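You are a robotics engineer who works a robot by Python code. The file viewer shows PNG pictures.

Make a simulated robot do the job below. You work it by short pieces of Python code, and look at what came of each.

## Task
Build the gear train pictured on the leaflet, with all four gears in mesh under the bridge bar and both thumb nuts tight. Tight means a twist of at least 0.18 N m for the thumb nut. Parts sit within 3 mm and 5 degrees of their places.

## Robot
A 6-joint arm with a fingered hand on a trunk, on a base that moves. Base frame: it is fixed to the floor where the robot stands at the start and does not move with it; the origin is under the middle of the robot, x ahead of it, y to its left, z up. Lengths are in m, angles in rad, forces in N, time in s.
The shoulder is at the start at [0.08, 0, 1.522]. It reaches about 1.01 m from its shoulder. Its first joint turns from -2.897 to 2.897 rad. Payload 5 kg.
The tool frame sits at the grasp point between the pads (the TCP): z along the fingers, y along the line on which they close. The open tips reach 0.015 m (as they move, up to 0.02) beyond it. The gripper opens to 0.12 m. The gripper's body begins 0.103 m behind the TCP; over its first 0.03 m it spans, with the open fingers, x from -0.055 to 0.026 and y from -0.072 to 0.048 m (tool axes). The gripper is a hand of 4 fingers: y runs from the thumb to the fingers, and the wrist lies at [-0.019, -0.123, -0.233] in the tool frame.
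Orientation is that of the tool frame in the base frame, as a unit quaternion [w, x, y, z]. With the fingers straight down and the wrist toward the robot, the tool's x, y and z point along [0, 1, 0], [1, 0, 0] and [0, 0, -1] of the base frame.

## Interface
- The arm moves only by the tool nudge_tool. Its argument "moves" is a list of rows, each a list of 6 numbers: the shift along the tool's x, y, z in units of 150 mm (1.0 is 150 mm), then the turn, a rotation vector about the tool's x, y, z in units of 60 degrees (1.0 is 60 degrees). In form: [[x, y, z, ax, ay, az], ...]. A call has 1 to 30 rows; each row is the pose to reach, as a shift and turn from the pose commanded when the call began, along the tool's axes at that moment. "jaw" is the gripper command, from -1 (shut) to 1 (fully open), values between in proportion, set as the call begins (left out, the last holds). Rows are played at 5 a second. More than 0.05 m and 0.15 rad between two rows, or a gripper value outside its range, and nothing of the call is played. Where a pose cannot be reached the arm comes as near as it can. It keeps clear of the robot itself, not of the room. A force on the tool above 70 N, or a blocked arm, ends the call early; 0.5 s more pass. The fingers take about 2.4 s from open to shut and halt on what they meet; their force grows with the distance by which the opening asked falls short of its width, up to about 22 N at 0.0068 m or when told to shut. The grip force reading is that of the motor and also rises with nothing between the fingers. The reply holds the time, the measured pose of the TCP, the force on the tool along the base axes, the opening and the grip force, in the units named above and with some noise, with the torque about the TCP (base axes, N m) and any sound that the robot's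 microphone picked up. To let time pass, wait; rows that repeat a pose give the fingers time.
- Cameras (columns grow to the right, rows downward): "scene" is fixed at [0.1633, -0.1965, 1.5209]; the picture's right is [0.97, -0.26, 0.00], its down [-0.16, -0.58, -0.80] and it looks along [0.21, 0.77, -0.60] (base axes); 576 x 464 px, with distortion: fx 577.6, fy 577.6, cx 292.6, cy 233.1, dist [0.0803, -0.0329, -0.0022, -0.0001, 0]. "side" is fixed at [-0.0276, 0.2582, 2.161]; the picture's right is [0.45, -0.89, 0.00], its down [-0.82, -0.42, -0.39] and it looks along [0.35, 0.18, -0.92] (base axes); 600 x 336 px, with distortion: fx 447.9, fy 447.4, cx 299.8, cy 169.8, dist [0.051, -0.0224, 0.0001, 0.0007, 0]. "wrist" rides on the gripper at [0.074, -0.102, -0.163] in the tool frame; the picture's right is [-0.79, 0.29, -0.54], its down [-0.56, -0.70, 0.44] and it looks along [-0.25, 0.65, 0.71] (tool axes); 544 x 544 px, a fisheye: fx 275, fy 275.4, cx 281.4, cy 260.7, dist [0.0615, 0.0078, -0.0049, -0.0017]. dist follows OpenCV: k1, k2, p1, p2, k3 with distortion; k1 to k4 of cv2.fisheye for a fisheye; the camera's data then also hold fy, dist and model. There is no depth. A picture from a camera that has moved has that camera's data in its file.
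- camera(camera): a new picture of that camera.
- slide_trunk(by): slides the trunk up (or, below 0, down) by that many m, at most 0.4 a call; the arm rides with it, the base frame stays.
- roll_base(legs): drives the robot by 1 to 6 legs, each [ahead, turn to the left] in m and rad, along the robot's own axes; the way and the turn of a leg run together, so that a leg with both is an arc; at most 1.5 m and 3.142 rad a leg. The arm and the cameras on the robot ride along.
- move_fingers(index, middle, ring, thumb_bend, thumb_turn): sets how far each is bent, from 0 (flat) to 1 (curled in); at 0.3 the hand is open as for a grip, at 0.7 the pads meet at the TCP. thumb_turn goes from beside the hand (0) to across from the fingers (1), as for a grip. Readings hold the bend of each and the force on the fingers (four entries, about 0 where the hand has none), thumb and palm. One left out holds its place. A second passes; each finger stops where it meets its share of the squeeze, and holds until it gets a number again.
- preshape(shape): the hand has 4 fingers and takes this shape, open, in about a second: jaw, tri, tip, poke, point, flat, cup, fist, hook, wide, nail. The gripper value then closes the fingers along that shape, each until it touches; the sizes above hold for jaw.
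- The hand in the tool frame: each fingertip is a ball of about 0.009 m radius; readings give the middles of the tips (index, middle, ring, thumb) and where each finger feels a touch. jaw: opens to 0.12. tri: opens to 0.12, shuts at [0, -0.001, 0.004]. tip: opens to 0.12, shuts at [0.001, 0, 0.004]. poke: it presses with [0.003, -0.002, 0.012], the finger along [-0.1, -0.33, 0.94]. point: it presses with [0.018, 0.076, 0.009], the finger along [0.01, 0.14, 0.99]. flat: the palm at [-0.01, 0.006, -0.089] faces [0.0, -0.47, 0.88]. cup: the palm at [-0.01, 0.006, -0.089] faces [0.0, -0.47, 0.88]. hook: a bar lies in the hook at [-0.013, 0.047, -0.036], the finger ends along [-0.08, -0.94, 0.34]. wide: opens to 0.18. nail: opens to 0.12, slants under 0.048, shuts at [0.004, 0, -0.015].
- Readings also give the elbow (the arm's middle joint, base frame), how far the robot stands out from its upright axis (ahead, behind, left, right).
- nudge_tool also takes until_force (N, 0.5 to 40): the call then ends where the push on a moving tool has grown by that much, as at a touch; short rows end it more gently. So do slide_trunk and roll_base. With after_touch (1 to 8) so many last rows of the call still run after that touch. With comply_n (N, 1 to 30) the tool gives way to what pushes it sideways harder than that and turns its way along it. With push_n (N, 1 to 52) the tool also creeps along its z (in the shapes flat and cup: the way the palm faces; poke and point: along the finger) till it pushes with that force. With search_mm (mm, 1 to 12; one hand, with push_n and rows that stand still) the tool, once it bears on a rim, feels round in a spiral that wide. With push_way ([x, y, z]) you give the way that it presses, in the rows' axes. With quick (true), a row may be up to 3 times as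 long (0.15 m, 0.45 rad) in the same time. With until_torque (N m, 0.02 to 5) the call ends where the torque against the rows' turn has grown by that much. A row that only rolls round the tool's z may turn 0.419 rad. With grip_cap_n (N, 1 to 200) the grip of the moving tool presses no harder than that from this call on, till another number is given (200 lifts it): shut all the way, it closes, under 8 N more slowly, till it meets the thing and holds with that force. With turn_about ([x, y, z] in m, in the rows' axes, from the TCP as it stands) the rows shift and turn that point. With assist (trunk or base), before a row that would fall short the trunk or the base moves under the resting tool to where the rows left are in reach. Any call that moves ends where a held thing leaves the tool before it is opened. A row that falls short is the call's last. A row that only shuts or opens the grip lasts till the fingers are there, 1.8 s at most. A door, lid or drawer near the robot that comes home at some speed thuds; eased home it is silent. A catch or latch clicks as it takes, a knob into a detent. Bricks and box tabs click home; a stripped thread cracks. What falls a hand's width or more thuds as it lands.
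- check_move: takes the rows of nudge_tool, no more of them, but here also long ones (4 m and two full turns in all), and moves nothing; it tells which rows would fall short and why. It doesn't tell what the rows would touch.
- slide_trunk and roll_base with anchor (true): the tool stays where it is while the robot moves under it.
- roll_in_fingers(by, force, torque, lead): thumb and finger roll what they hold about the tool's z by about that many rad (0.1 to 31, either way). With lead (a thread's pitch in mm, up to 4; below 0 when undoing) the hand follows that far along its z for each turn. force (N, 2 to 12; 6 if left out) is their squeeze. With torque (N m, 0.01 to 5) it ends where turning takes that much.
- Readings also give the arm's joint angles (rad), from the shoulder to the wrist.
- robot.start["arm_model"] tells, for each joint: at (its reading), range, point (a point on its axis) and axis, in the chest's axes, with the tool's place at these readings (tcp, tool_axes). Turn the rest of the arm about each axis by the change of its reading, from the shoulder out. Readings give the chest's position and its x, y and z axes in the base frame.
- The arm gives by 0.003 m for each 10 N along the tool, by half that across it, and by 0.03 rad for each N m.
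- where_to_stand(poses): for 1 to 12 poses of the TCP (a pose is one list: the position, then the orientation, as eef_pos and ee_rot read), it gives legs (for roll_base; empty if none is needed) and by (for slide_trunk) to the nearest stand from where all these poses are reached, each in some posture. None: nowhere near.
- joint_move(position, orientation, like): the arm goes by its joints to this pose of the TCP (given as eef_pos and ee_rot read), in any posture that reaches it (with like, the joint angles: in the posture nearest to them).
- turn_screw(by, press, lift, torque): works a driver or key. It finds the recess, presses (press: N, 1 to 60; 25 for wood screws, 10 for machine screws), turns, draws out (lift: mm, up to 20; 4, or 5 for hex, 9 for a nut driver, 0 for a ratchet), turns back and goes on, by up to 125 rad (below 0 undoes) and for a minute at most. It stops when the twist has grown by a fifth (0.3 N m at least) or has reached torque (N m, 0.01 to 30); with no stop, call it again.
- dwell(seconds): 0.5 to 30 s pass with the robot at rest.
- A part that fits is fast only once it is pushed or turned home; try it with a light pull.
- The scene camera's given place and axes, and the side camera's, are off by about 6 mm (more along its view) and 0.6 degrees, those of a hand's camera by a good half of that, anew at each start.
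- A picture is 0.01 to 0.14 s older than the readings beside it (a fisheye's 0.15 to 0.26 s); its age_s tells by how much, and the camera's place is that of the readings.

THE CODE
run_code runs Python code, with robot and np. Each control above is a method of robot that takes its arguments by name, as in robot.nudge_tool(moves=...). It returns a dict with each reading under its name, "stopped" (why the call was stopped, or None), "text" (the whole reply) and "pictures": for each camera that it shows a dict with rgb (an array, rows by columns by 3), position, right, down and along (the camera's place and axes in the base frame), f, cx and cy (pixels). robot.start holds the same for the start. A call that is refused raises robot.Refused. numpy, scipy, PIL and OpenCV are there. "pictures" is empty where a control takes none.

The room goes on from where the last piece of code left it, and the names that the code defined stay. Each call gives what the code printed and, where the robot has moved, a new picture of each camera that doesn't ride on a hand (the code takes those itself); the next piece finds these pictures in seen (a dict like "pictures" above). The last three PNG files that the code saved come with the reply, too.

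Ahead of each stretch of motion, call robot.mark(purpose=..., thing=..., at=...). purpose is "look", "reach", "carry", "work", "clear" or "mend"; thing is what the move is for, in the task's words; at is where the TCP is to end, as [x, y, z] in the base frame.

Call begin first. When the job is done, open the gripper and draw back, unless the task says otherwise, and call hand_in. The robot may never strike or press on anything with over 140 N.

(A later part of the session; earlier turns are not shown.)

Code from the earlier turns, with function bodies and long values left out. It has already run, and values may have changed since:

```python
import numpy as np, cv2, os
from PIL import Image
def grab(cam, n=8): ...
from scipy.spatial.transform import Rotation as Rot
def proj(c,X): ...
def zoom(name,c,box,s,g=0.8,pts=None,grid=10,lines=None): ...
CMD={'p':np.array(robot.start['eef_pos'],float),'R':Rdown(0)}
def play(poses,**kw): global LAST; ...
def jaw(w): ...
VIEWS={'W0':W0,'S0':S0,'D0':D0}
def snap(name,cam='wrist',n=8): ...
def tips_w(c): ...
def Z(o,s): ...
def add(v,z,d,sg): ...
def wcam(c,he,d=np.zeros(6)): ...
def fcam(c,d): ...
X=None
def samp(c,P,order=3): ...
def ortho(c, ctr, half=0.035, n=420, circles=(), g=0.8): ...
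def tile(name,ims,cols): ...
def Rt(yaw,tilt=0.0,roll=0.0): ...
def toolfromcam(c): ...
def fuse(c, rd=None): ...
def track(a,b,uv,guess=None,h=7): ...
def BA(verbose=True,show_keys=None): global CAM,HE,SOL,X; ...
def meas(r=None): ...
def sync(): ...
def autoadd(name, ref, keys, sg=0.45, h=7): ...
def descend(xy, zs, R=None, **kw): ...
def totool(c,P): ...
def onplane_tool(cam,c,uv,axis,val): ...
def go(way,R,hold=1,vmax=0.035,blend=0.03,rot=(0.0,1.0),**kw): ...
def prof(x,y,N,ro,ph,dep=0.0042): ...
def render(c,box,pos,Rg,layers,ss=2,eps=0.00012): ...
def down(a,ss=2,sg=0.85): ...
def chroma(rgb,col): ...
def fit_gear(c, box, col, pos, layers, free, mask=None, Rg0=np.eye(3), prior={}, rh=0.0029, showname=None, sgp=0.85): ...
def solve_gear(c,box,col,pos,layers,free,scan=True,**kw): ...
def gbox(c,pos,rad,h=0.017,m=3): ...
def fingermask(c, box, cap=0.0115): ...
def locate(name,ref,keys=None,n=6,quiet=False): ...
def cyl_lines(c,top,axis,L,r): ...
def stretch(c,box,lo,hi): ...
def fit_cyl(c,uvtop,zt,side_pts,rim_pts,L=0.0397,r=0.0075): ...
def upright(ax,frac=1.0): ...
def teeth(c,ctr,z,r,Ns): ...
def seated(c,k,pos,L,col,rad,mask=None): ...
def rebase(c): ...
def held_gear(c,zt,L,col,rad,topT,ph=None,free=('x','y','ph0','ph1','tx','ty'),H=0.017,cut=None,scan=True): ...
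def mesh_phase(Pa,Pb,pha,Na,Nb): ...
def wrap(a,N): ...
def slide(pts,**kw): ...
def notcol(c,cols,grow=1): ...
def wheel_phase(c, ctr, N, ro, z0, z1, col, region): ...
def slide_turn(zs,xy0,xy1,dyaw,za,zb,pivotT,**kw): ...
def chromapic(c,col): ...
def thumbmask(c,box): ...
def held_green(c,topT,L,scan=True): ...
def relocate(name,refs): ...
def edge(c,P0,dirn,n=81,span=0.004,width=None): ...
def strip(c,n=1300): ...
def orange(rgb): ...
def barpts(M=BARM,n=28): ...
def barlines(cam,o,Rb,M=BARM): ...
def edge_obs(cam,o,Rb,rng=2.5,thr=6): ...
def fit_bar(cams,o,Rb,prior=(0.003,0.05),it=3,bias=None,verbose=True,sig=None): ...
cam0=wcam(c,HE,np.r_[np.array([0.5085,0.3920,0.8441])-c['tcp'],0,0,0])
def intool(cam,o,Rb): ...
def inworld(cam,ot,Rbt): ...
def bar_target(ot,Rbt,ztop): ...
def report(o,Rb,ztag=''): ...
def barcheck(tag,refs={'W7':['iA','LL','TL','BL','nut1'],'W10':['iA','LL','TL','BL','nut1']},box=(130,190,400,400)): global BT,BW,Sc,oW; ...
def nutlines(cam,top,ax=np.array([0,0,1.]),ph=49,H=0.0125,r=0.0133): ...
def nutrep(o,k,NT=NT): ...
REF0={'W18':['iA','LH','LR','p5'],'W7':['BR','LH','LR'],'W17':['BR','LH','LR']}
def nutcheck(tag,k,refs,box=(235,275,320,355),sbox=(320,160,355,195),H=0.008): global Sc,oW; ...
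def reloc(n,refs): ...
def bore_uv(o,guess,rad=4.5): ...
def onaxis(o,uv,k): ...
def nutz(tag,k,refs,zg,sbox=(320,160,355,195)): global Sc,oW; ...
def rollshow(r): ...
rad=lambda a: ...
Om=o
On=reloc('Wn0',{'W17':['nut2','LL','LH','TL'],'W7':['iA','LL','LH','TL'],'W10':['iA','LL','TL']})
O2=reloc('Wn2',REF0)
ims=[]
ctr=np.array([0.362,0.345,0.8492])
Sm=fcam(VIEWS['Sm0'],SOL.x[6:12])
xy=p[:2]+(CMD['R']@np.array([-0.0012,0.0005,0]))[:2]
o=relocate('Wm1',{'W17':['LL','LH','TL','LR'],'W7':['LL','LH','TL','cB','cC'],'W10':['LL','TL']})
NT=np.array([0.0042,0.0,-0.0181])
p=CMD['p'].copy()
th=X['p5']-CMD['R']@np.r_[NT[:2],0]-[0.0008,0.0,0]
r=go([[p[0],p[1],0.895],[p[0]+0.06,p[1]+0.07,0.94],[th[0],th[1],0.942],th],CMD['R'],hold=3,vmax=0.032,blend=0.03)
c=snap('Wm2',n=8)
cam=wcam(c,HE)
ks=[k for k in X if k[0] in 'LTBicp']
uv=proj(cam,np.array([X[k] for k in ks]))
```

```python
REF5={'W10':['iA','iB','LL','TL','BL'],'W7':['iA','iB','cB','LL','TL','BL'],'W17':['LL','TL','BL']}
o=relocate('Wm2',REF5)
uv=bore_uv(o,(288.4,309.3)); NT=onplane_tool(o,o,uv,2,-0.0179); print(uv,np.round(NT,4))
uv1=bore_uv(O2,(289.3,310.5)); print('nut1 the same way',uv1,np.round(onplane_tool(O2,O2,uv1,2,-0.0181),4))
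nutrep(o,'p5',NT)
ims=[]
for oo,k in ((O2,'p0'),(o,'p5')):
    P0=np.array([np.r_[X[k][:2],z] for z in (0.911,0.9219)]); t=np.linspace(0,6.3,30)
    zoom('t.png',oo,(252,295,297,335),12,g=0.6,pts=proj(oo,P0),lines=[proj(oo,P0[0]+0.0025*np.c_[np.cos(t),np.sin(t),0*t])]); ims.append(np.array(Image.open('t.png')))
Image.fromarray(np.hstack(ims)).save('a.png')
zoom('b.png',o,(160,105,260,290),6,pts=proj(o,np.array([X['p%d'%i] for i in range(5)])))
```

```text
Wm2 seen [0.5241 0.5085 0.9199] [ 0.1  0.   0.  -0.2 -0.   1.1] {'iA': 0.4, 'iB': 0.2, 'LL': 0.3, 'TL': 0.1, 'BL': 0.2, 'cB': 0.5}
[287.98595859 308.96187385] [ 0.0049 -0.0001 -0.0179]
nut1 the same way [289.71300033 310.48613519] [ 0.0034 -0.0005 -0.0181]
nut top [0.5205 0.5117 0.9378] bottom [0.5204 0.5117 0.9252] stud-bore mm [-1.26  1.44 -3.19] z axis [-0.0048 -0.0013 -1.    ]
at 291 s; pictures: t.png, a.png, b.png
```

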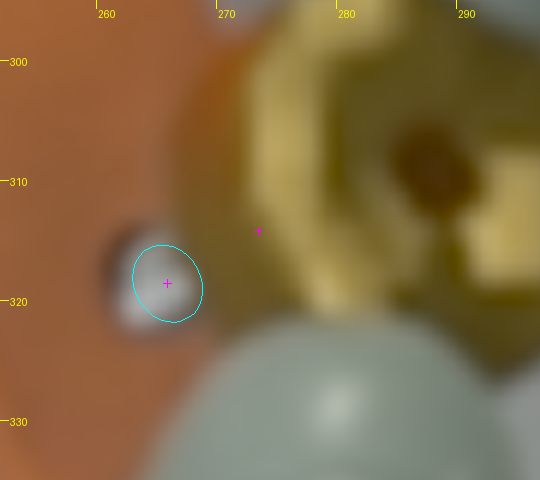

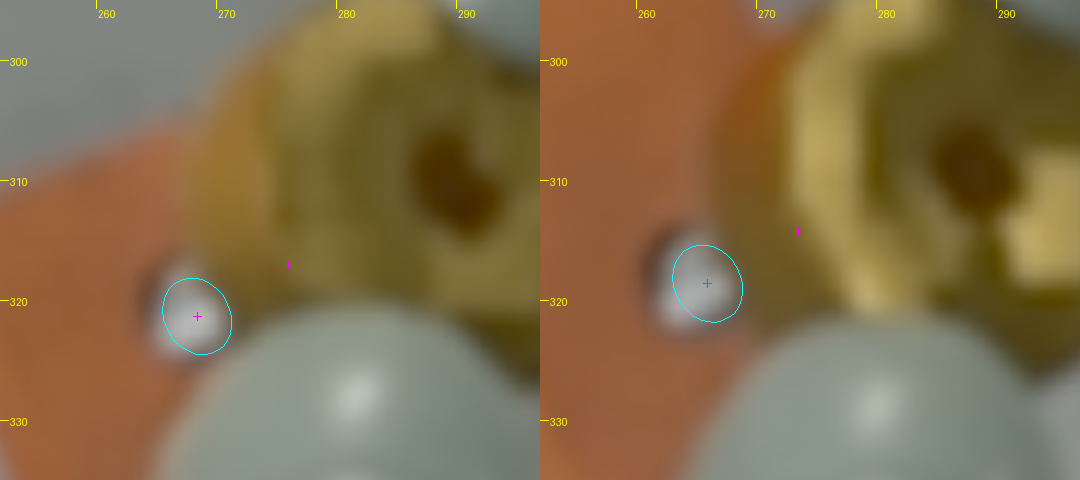

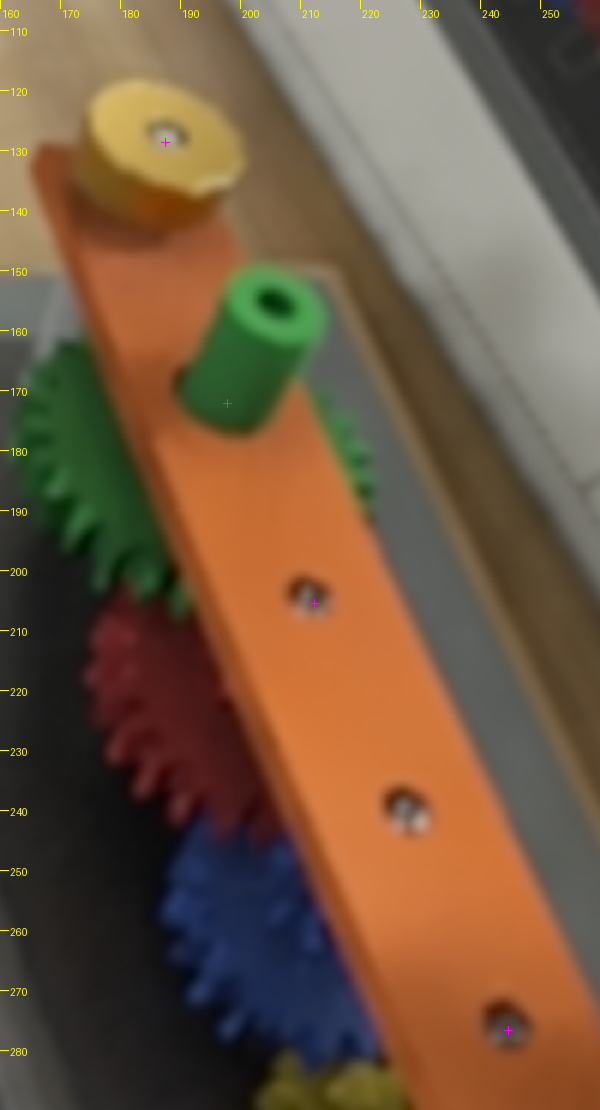

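```python
p=CMD['p'].copy(); xy=p[:2]+[-0.0013,0.0014]
r=descend(xy,[p[2]-d for d in (0.0008,0.0015,0.0015,0.0015)],until_force=2)
c=snap('Wm3',n=8); fuse(c); o=relocate('Wm3',REF5)
uv=bore_uv(o,(288.2,309.1)); NT=onplane_tool(o,o,uv,2,-0.0179); print(uv,np.round(NT,4)); nutrep(o,'p5',NT)
```

```text
t 292.2 stop: None | pos [0.5229, 0.5104, 0.9178] cmd [0.5202 0.5118 0.92  ] yaw 47.80 z [-1.9e-03  7.0e-04 -1.0e+00] F [0.4, 0.2, 0.0] T [0.02, 0.0, 0.02] w 0.0206 gf 3.8 ff [4.7, 0.1, 0.1, 0.1, 4.4, 0.1]
   >> mean force: [-0.13, 0.12, -0.62]
   >> touch: [[0.0048, 0.0117, -0.0145], -, -, [0.0062, -0.0137, -0.0164]]
Wm3 seen [0.5221 0.511  0.9186] [-0.5  0.1  0.6 -0.  -0.   0.7] {'iA': 0.3, 'iB': 0.2, 'LL': 0.5, 'TL': 0.1, 'BL': 0.4, 'cB': 0.1}
[287.79324819 308.94185798] [ 0.005  -0.0001 -0.0179]
nut top [0.5183 0.5143 0.9365] bottom [0.5183 0.5143 0.9239] stud-bore mm [ 0.87 -1.14 -1.87] z axis [-3.e-03  3.e-04 -1.e+00]
at 292 s; pictures: scene, side
```

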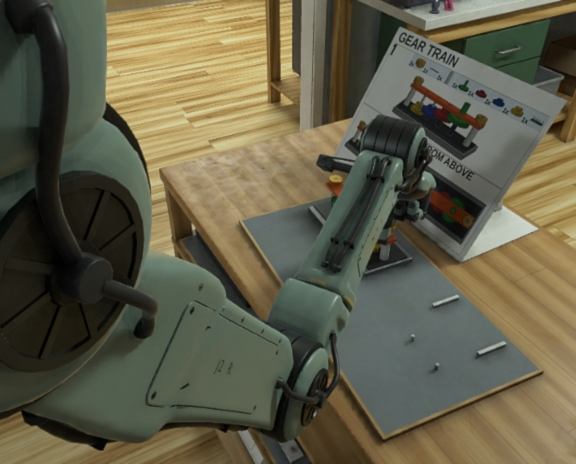

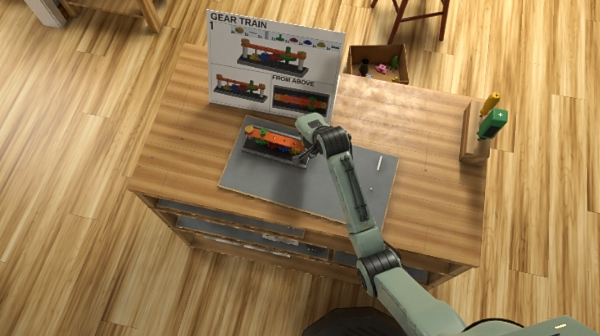

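```python
c=snap('Wm3b',n=8); fuse(c); o=relocate('Wm3b',REF5); nutrep(o,'p5',NT)
e=(X['p5']-(o['tcp']+o['R']@(NT+[0,0,0.0126])))[:2]
p=CMD['p'].copy(); xy=p[:2]+0.55*e; print(xy-p[:2])
r=descend(xy,[p[2]-d for d in (0.0004,0.001,0.0018,0.0027,0.0037,0.0047,0.0057,0.0067,0.0077,0.0086)],until_force=2)
print({k:r[k] for k in ['grip_width','grip_force','finger forces','fingertips','touch']})
nutcheck('m4','p5',REF5,sbox=(372,213,407,248))
uv=bore_uv(oW,(288.2,309.1)); print(uv,onaxis(oW,uv,'p5'))
```

```text
Wm3b seen [0.5221 0.511  0.9186] [-0.5  0.1  0.6 -0.  -0.   0.7] {'iA': 0.3, 'iB': 0.2, 'LL': 0.5, 'TL': 0.1, 'BL': 0.4, 'cB': 0.1}
nut top [0.5183 0.5143 0.9365] bottom [0.5183 0.5143 0.9239] stud-bore mm [ 0.87 -1.14 -1.87] z axis [-3.e-03  3.e-04 -1.e+00]
[ 0.00047772 -0.00062925]
t 294.7 stop: None | pos [0.5219, 0.5099, 0.9104] cmd [0.5206 0.5111 0.9114] yaw 47.80 z [-4.5e-03 -4.0e-04 -1.0e+00] F [0.2, 0.5, -0.5] T [0.02, 0.0, -0.01] w 0.0206 gf 3.5 ff [4.6, 0.0, 0.1, 0.0, 4.0, 0.0]
   >> touch: [[0.0036, 0.0117, -0.0147], -, -, [0.0059, -0.0146, -0.0165]]
{'grip_width': 0.0206, 'grip_force': 3.5, 'finger forces': [4.6, 0.0, 0.1, 0.0, 4.0, 0.0], 'fingertips': [[0.0051, 0.0194, -0.0151], [-0.0105, -0.0036, -0.0649], [-0.0336, -0.0062, -0.0739], [0.0033, -0.0207, -0.0169]], 'touch': [[0.0036, 0.0117, -0.0147], None, None, [0.0059, -0.0146, -0.0165]]}
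Wm4 seen [0.5223 0.5098 0.9108] [ 0.   0.3  0.4  0.1 -0.4  1.3] {'iA': 0.5, 'iB': 0.4, 'LL': 0.8, 'TL': 0.2, 'BL': 0.3, 'cB': 1.1}
nut top [0.5186 0.5131 0.9287] bottom [0.5185 0.5131 0.9161] stud-bore mm [0.63 0.06 5.9 ] z axis [-0.0041 -0.001  -1.    ]
[287.92860067 309.20552235] (np.float64(0.92805), np.float64(0.17205546365810442))
at 295 s; pictures: scene, side, a.png, b.png
```

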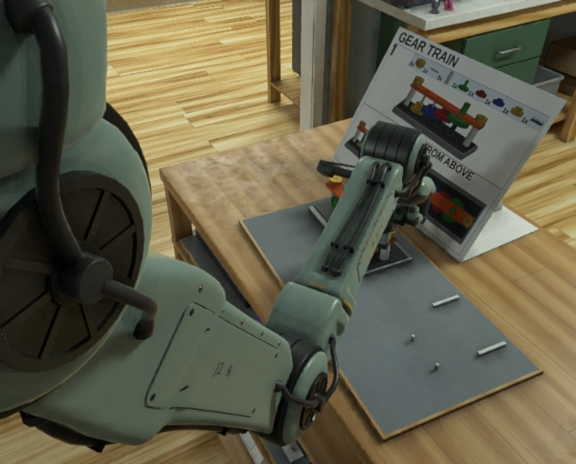

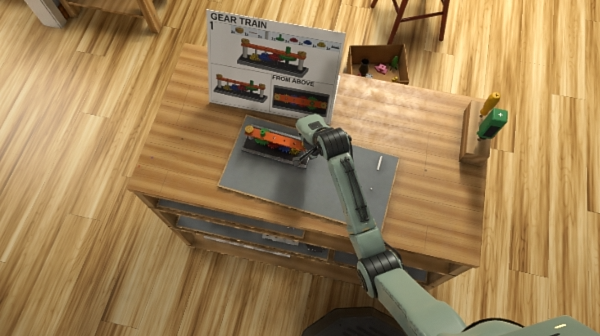

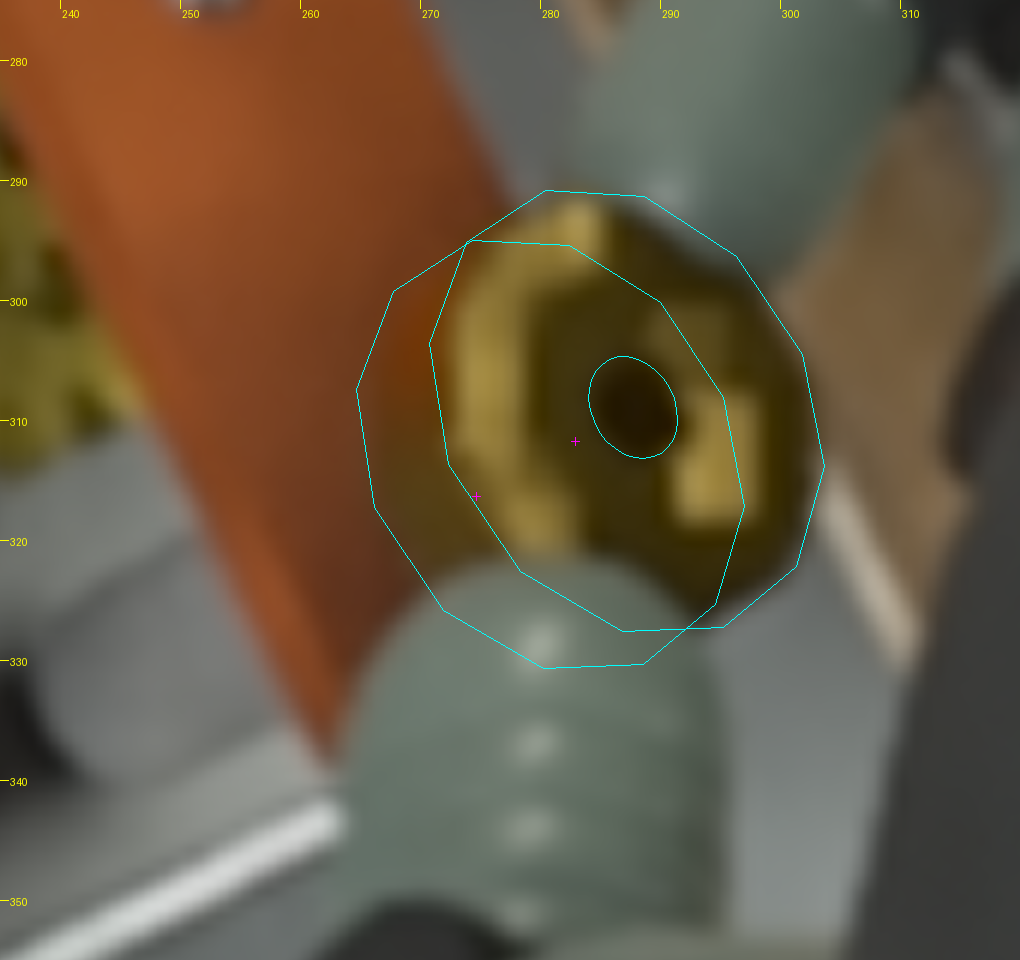

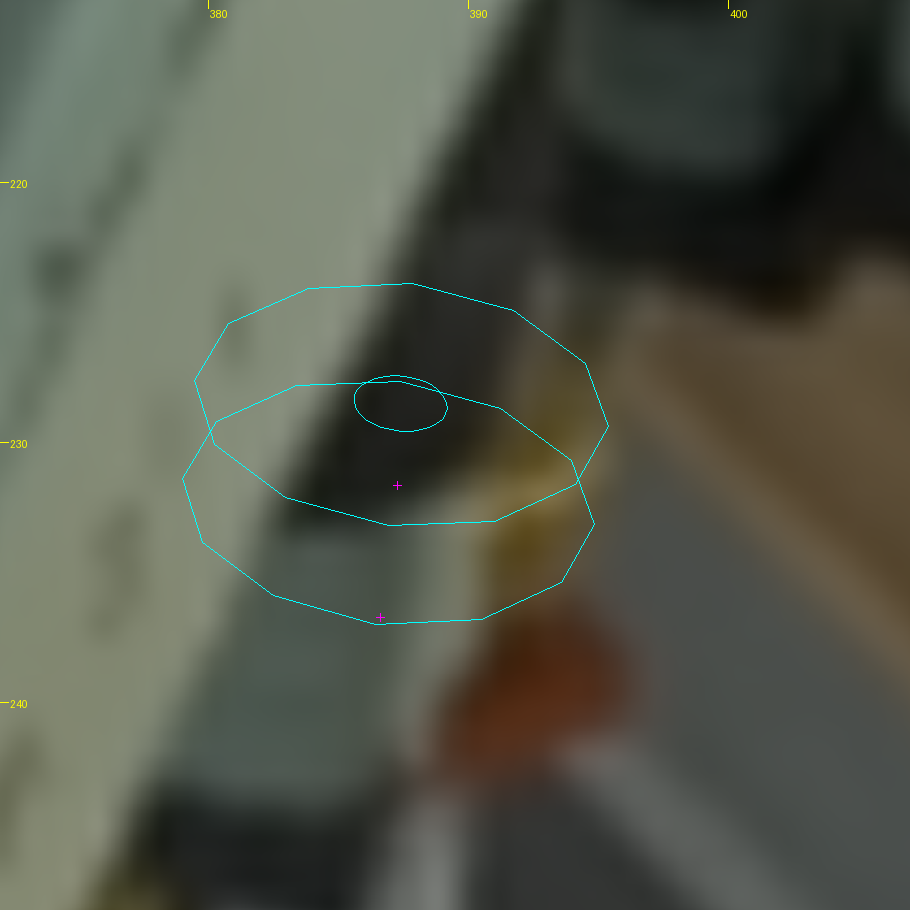

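```python
p=CMD['p'].copy()
r=descend(p[:2],[p[2]-d for d in (0.0006,0.0012,0.0018)],until_force=2)
print({k:r[k] for k in ['grip_width','grip_force','finger forces','touch']})
robot.mark(purpose='work',thing='thumb nut',at=[0.522,0.51,0.9065])
r=robot.roll_in_fingers(by=12.5,force=6,torque=0.25,lead=0.9); LAST=r; rollshow(r)
nutz('m5','p5',REF5,0.9255,sbox=(372,213,407,248))
```

```text
t 295.5 stop: None | pos [0.5229, 0.511, 0.9091] cmd [0.5206 0.5111 0.9096] yaw 47.80 z [-1.9e-03  7.0e-04 -1.0e+00] F [1.4, -0.5, 0.0] T [0.02, 0.05, 0.0] w 0.0206 gf 3.9 ff [4.6, 0.0, 0.0, 0.0, 3.8, 0.0]
   >> touch: [[0.0045, 0.0121, -0.0153], -, -, [0.0063, -0.0138, -0.0167]]
{'grip_width': 0.0206, 'grip_force': 3.9, 'finger forces': [4.6, 0.0, 0.0, 0.0, 3.8, 0.0], 'touch': [[0.0045, 0.0121, -0.0153], None, None, [0.0063, -0.0138, -0.0167]]}
{'stopped': None, 'time': 337.4, 'eef_pos': [0.5221, 0.5093, 0.9068], 'ee_rot': [-0.001, 0.36, 0.933, 0.0], 'force': [0.0, 0.6, -0.8], 'torque': [-0.03, 0.0, 0.01], 'grip_width': 0.0273, 'grip_force': 0.0, 'shape': 'nail', 'finger forces': [0.1, 0.0, 0.1, 0.1, 0.0, 0.0], 'fingertips': [[0.0083, 0.0239, -0.0143], [-0.0111, -0.0035, -0.0559], [-0.033, -0.0068, -0.0671], [-0.0011, -0.0227, -0.0167]], 'fingers rolled': 12.479, 'strokes': 21}
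Wm5 seen [0.5225 0.51   0.9065] [ 0.6  0.8 -0.3 -0.3  1.5  2.1] {'iA': 0.1, 'iB': 0.2, 'LL': 1.1, 'TL': 0.3, 'BL': 0.2, 'cB': 0.8}
nut top z 0.9245 miss px 0.82 in tool [[ 0.0047  0.     -0.0179]]
at 337 s; pictures: scene, side, a.png, b.png
```

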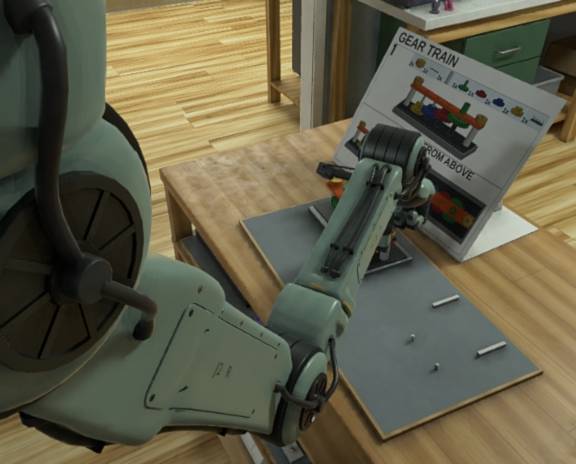

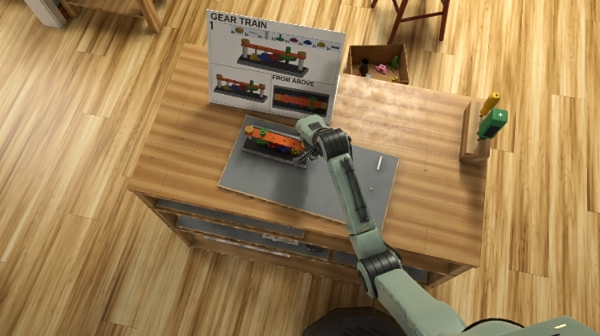

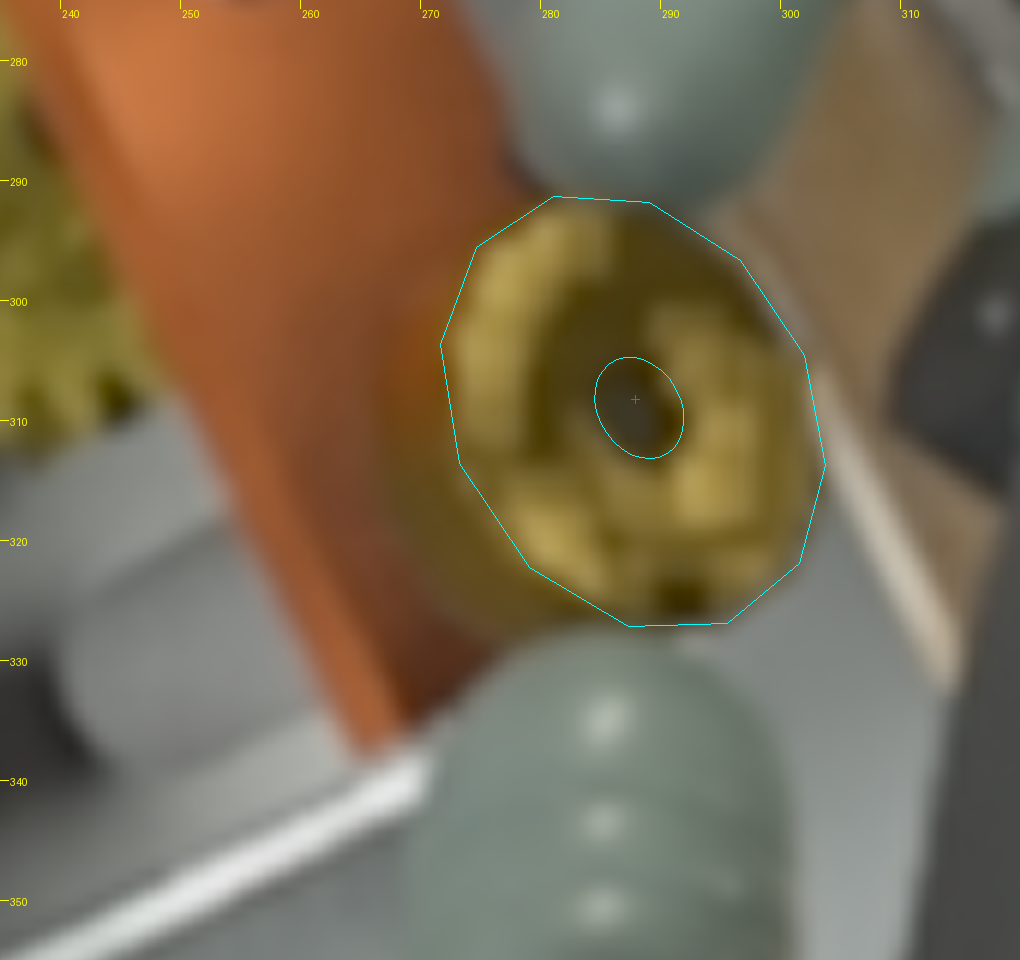

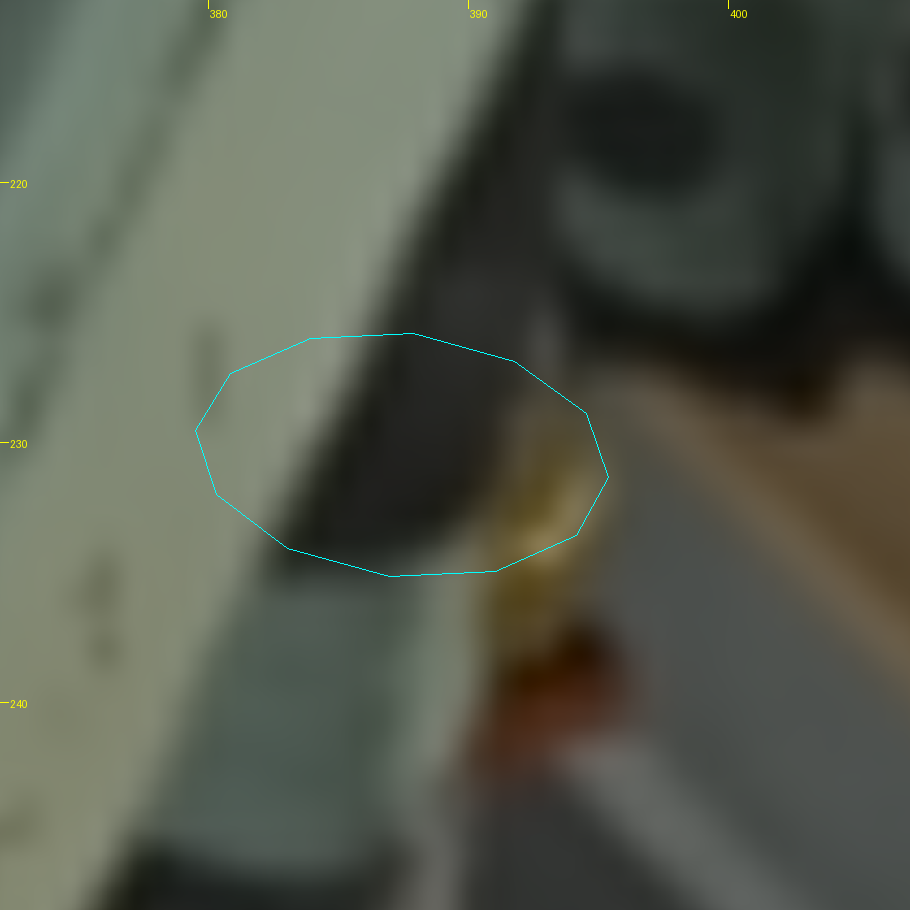

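```python
r=robot.roll_in_fingers(by=14,force=6,torque=0.25,lead=0.3); LAST=r; print(r['text'])
R=meas()[1]; print('yaw',np.degrees(np.arctan2(R[1,1],R[0,1])))
c=snap('Wm6',n=8); fuse(c); zoom('a.png',c,(235,275,320,355),12,g=0.7); zoom('b.png',c,(0,0,544,544),2,grid=50)
```

```text
time: 399.5
eef_pos: [0.5215, 0.5263, 0.9073]
ee_rot: [-0.003, 0.763, 0.647, 0.01]
force: [-1.6, 0.4, 0.6]
mean force: [-0.62, 2.69, 0.52]
torque: [-0.01, -0.08, -0.03]
grip_width: 0.0
grip_force: 8.9
shape: nail
bend: [0.77, 1.0, 1.0, 0.48, 1.0]
finger forces: [0.1, 0.0, 0.0, 0.1, 0.1, 0.0]
fingertips: [[0.0067, 0.0013, -0.016], [-0.0104, -0.003, -0.0685], [-0.0334, -0.0048, -0.0784], [0.0033, -0.0134, -0.017]]
joint angles: [-1.03, 0.632, 0.0, 1.211, -0.595, -1.553, 1.124]
elbow: [0.2183, 0.2345, 1.0864]
trunk travel left (down, up): [-0.671, 0.169]
robot x, y, heading: [-0.0007, 0.0024, 0.003]
stands out: [0.578, 0.296, 0.633, 0.338]
chest position: [-0.0001, 0.0007, 1.391]
chest axes: [[1.0, -0.0002, 0.0001], [0.0002, 1.0, -0.0003], [-0.0001, 0.0003, 1.0]]
fingers rolled: 10.245
strokes: 15
stopped: the grip shut on nothing
yaw -9.410785653889343
at 400 s; pictures: scene, side, a.png, b.png
```

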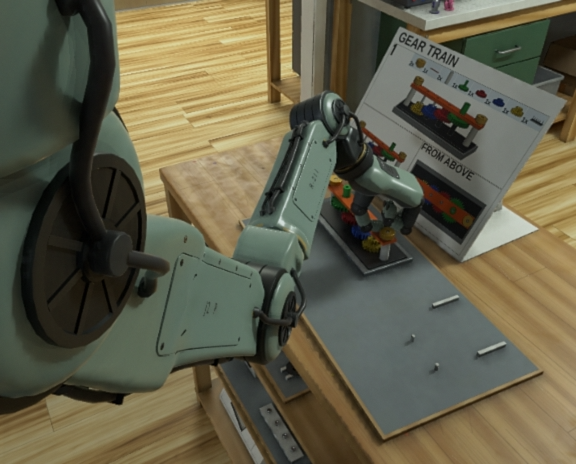

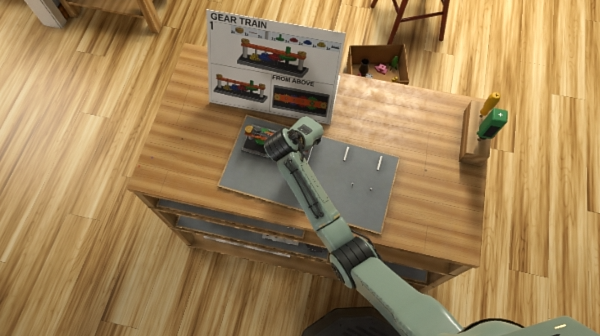

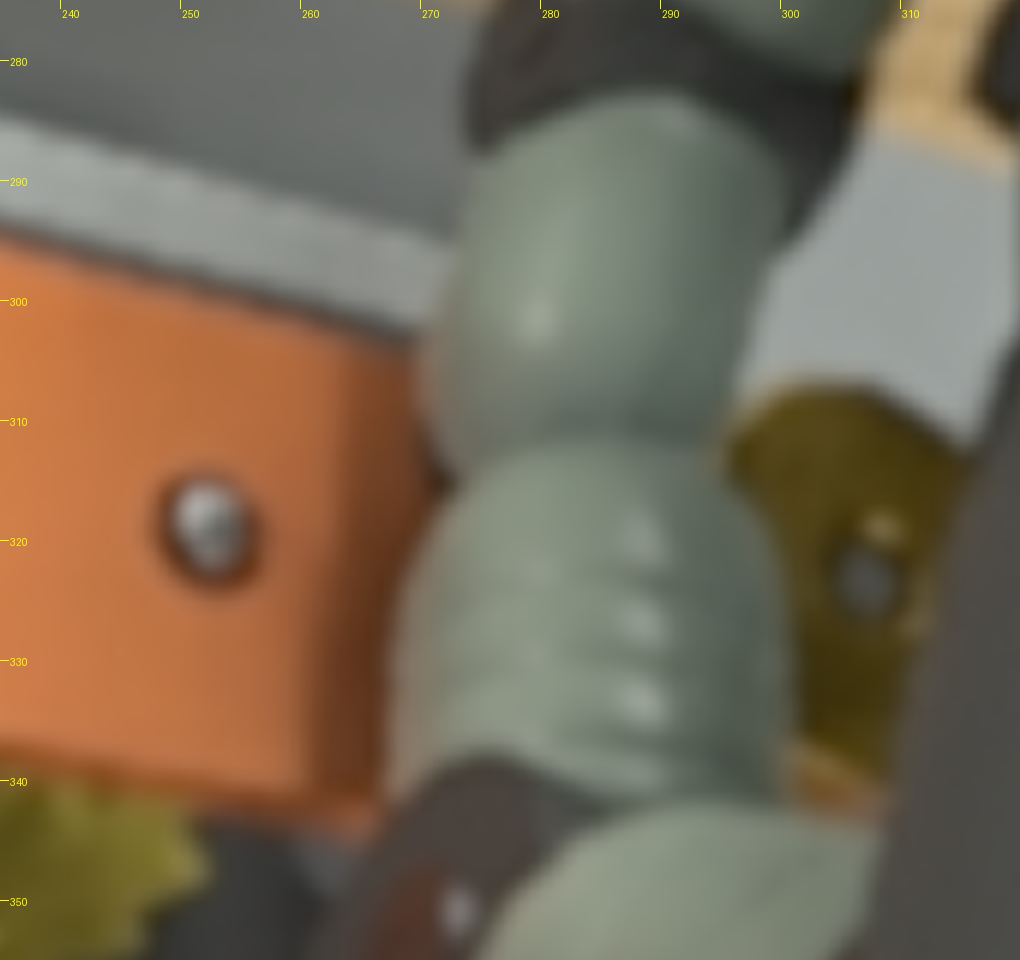

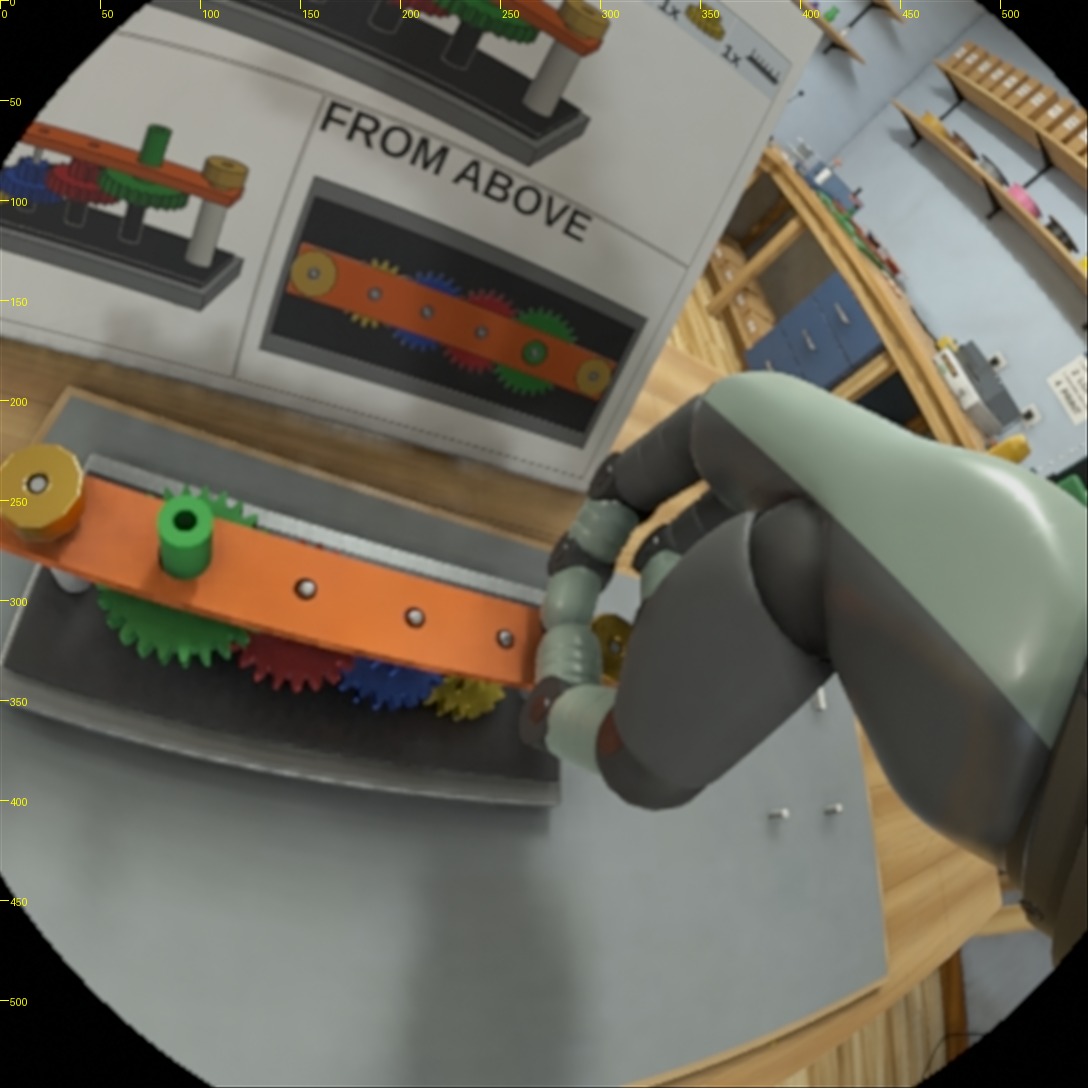

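```python
REF6={'W7':['LL','TL','BL','LH','LR','BR'],'W4':['LL','TL','BL','LH','LR','BR','TR']}
o=relocate('Wm6',REF6)
ks=['p0','p2','p3','p4','p5','iA','iB','cB','cA','iD','cD']; uv=proj(o,np.array([X[k] for k in ks]))
zoom('a.png',o,(0,200,330,420),3.3,pts=uv,lines=nutlines(o,np.r_[X['p5'][:2],0.9238],H=0.008,r=0.013)[::2]+nutlines(o,np.r_[X['p0'][:2],0.9238],H=0.008,r=0.013)[::2])
print('nut axis in tool',np.round(totool(o,np.r_[X['p5'][:2],0.9238]),4)); print(np.round(o['R'],3), np.round(tips_w(o),4))
VIEWS['Sm6']=grab('scene',12); Sc=fcam(VIEWS['Sm6'],SOL.x[6:12])
ims=[]
for n in ('Sm0','Sm6'):
    zoom('t.png',VIEWS[n],(300,170,420,280),5.5); ims.append(np.array(Image.open('t.png')))
Image.fromarray(np.hstack(ims)).save('b.png')
for k in ('cA','cB','cC'):
    u=proj(Sc,X[k])[0]; print(k,np.round(track(VIEWS['Sm0'],VIEWS['Sm6'],u,h=5)-u,2))
```

```text
Wm6 seen [0.521  0.527  0.9074] [-0.4  0.7 -0.4  0.5  0.2 -0.2] {'LL': 0.2, 'TL': 0.5, 'BL': 0.0, 'LH': 0.0, 'LR': 0.1, 'BR': 0.1, 'TR': 0.2}
nut axis in tool [[-0.0136  0.0006 -0.0167]]
[[ 0.164  0.986  0.012]
 [ 0.986 -0.164  0.018]
 [ 0.019  0.009 -1.   ]] [[0.5232 0.5331 0.9235]
 [0.5155 0.516  0.9756]
 [0.5098 0.4934 0.9851]
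 [0.5081 0.5321 0.9243]]
cA [-0.78 -2.84]
cB [-0.56  0.03]
cC [0.26 0.06]
at 400 s; pictures: a.png, t.png, b.png
```

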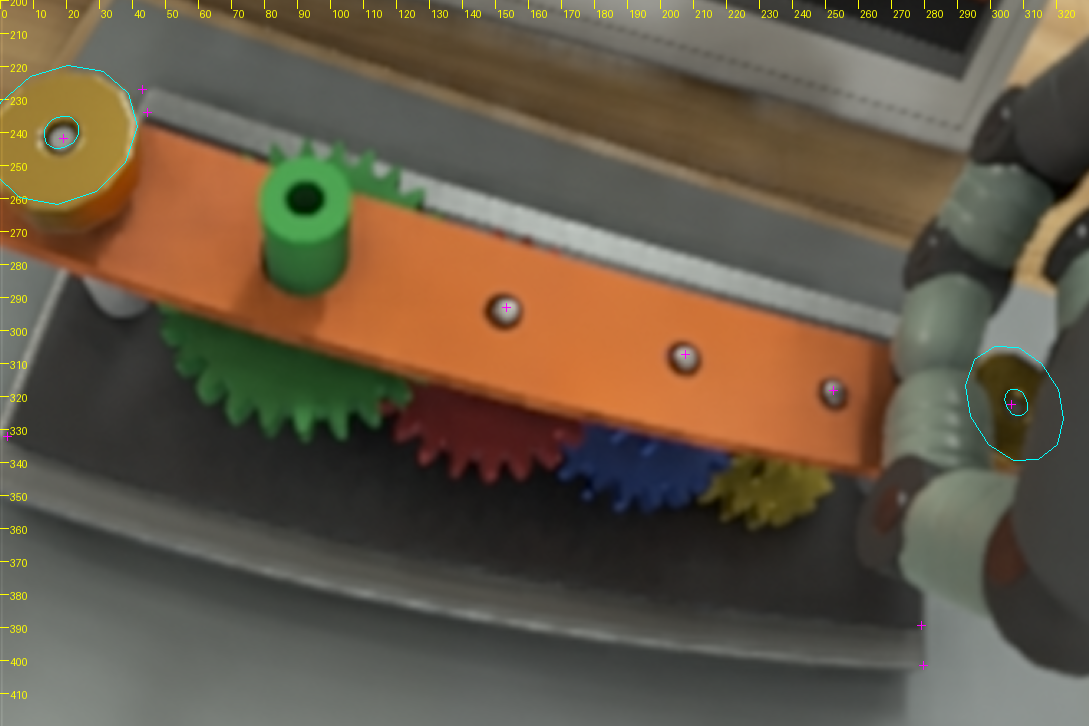

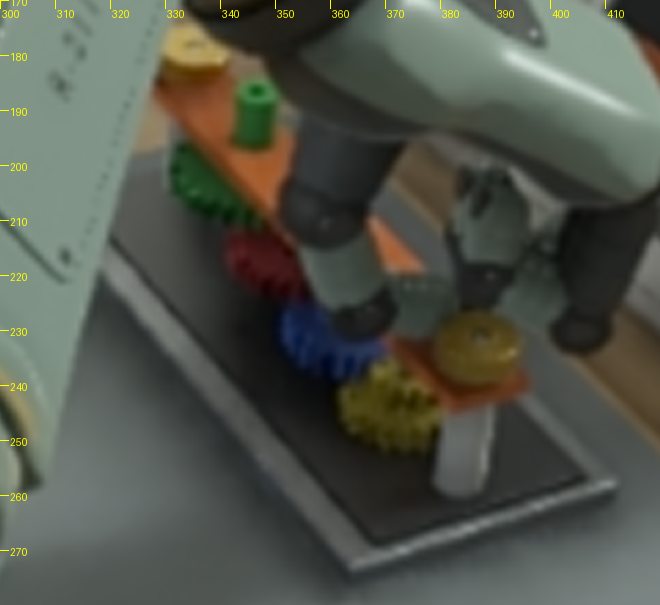

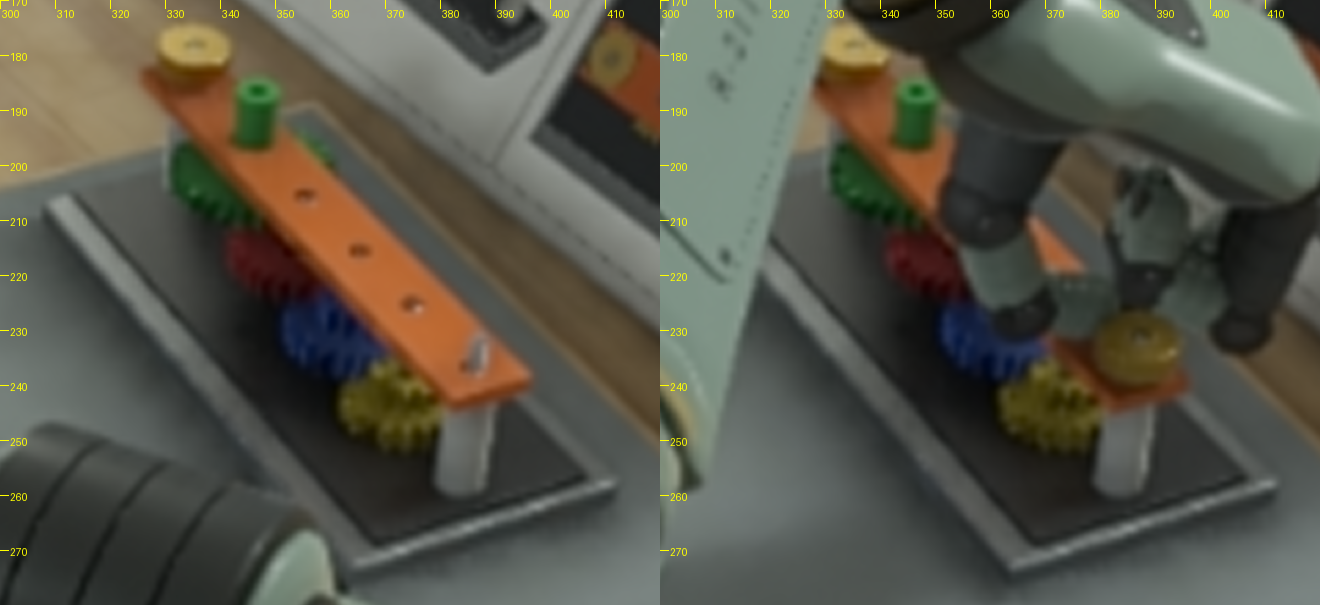

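```python
CMD['p']=o['tcp'].copy(); CMD['R']=meas()[1]
ax=np.r_[X['p5'][:2],0.0]; R0=CMD['R'].copy(); R1=Rt(32); rv=Rot.from_matrix(R0.T@R1).as_rotvec()
n0=totool(o,np.r_[X['p5'][:2],0.9238])[0]; n1=np.array([0.004,-0.0006,-0.0173])
poses=[(CMD['p']+[0,0.0006,0.0005],R0)]*5
for u in (0.04,0.14,0.28,0.44,0.6,0.76,0.89,0.97,1,1,1):
    R=R0@Rot.from_rotvec(rv*u).as_matrix(); n=n0+(n1-n0)*u
    pp=np.r_[X['p5'][:2],0.9238]-R@n; pp[2]+=0.0012*np.sin(np.pi*min(1,u*0.85+0.15)); poses.append((pp,R))
robot.mark(purpose='mend',thing='thumb nut',at=list(map(float,np.round(poses[-1][0],4))))
r=play(poses,jaw=jaw(0.036),until_force=5); print(r['fingertips'])
c=snap('Wm7',n=8); fuse(c); o=relocate('Wm7',{'W7':['LL','TL','BL','iA','iB','cB'],'W10':['LL','TL','BL','iA','iB']})
print('nut axis in tool',np.round(totool(o,np.r_[X['p5'][:2],0.9238]),4))
zoom('a.png',o,(235,275,320,355),12,g=0.7,lines=nutlines(o,np.r_[X['p5'][:2],0.9235],H=0.008,r=0.013)[::2])
Image.fromarray(ortho(o,np.r_[X['p5'][:2],0.9233],half=0.02,n=500,circles=(0.0135,))).save('b.png')
```

```text
t 403.5 stop: None | pos [0.5237, 0.5086, 0.906] cmd [0.5218 0.5101 0.9065] yaw 32.10 z [ 0.0018 -0.001  -1.    ] F [-0.3, 0.3, -0.1] T [0.02, 0.01, -0.01] w 0.0362 gf 0.1 ff [0.0, 0.1, 0.0, 0.1, 0.0, 0.1]
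   >> mean force: [0.24, -0.16, 0.03]
[[0.0029, 0.0272, -0.0153], [-0.0116, -0.0044, -0.0564], [-0.0331, -0.0079, -0.0663], [0.0033, -0.0284, -0.0174]]
Wm7 seen [0.5233 0.5092 0.9068] [-0.   0.2  0.7  0.1  0.2  2.8] {'LL': 0.1, 'TL': 0.2, 'BL': 0.2, 'iA': 0.6, 'iB': 0.4, 'cB': 0.5}
nut axis in tool [[ 0.0055 -0.0014 -0.017 ]]
at 404 s; pictures: scene, side, a.png, b.png
```

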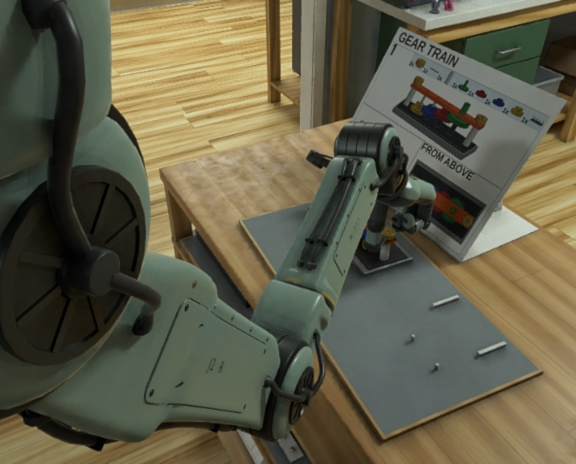

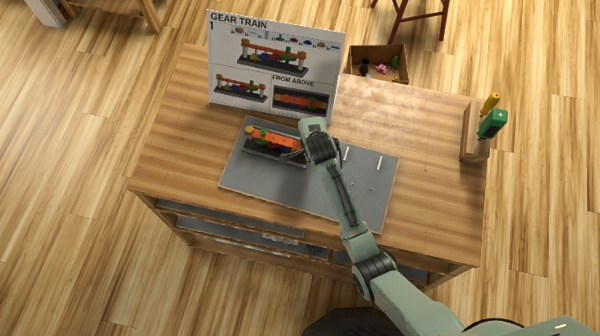

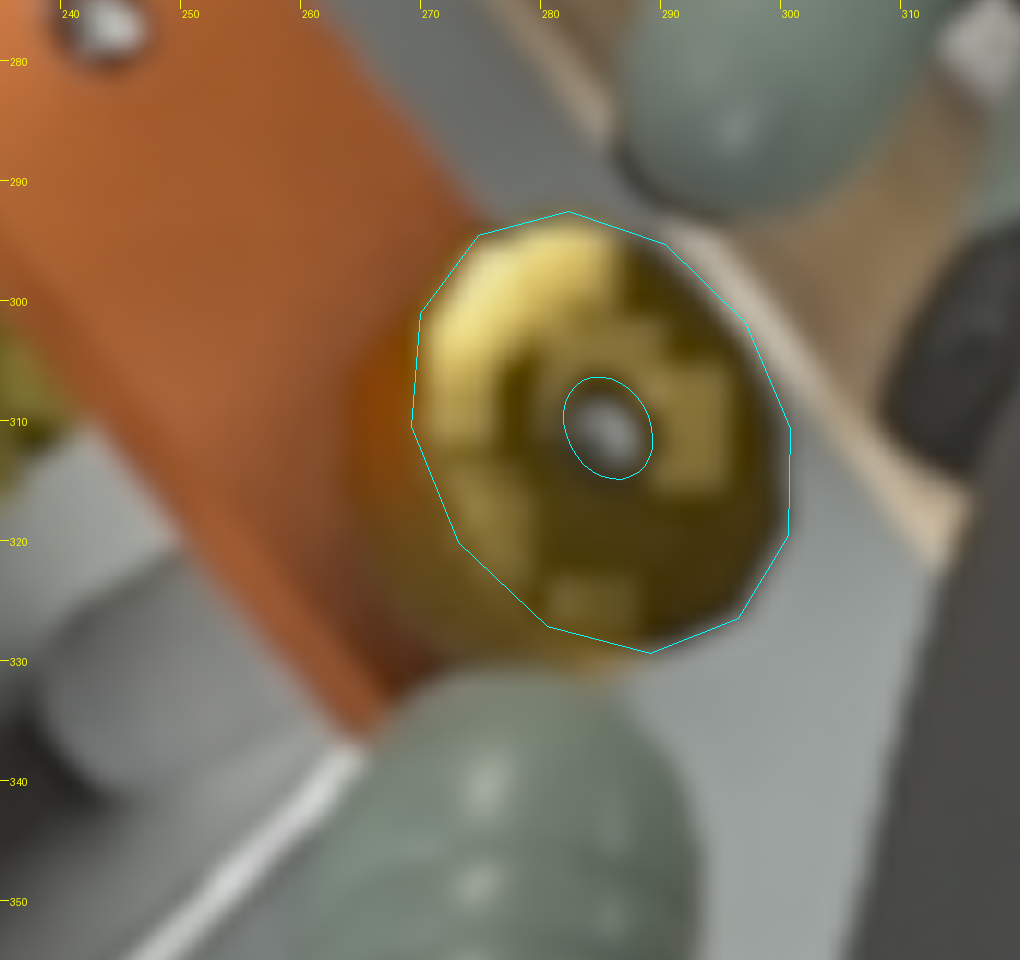

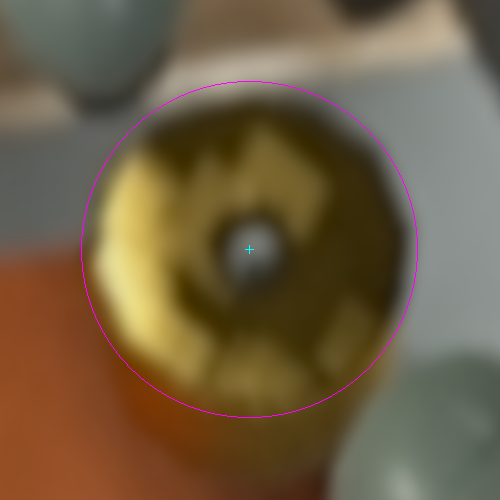

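```python
pp=CMD['p']+CMD['R']@np.array([0.0009,-0.0003,0.0004])
robot.mark(purpose='work',thing='thumb nut',at=list(map(float,np.round(pp,4))))
r=play([(pp,CMD['R'])]*9,jaw=-1,grip_cap_n=22); rollshow(r)
c=snap('Wm8',n=8); fuse(c); o=relocate('Wm8',{'W7':['LL','TL','BL','iA','iB','cB'],'W10':['LL','TL','BL','iA','iB']})
NA=totool(o,np.r_[X['p5'][:2],0.9238])[0]; print('nut axis in tool',np.round(NA,4))
zoom('a.png',o,(235,275,320,355),12,g=0.7,lines=nutlines(o,np.r_[X['p5'][:2],0.9235],H=0.008,r=0.013)[::2])
print(robot.check_move(moves=[[0,0,0,0,0,rad(0.8)]])['text'])
```

```text
t 405.8 stop: None | pos [0.5205, 0.5091, 0.9063] cmd [0.521  0.5107 0.9061] yaw 32.10 z [ 0.0019  0.0035 -1.    ] F [0.3, -1.1, 0.8] T [0.05, -0.05, -0.04] w 0.0177 gf 22.2 ff [19.3, 0.0, 0.0, 0.0, 20.0, 0.1]
   >> mean force: [-0.23, -0.38, 0.32]
   >> touch: [[0.0045, 0.0116, -0.0152], -, -, [0.0027, -0.0125, -0.0172]]
{'stopped': None, 'time': 405.8, 'eef_pos': [0.5205, 0.5091, 0.9063], 'ee_rot': [0.0, 0.484, 0.875, 0.002], 'force': [0.3, -1.1, 0.8], 'mean force': [-0.23, -0.38, 0.32], 'torque': [0.05, -0.05, -0.04], 'grip_width': 0.0177, 'grip_force': 22.2, 'shape': 'nail', 'finger forces': [19.3, 0.0, 0.0, 0.0, 20.0, 0.1], 'fingertips': [[0.0049, 0.0168, -0.0155], [-0.0113, -0.0039, -0.0682], [-0.033, -0.0053, -0.0769], [0.0025, -0.0201, -0.0168]], 'touch': [[0.0045, 0.0116, -0.0152], None, None, [0.0027, -0.0125, -0.0172]], "joints allow a turn about the tool's z of": [1.571, -1.745]}
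Wm8 seen [0.522  0.5094 0.9062] [ 1.2  0.8 -0.1 -0.3  0.4  0.5] {'LL': 0.1, 'TL': 0.0, 'BL': 0.3, 'iA': 0.4, 'iB': 1.1, 'cB': 0.4}
nut axis in tool [ 0.0047 -0.0004 -0.0176]
every row is in reach
fingertips at the last pose, as now bent (base frame): [[0.539, 0.51, 0.922], [0.515, 0.499, 0.975], [0.508, 0.478, 0.983], [0.503, 0.517, 0.924]]
at 406 s; pictures: scene, side, a.png
```

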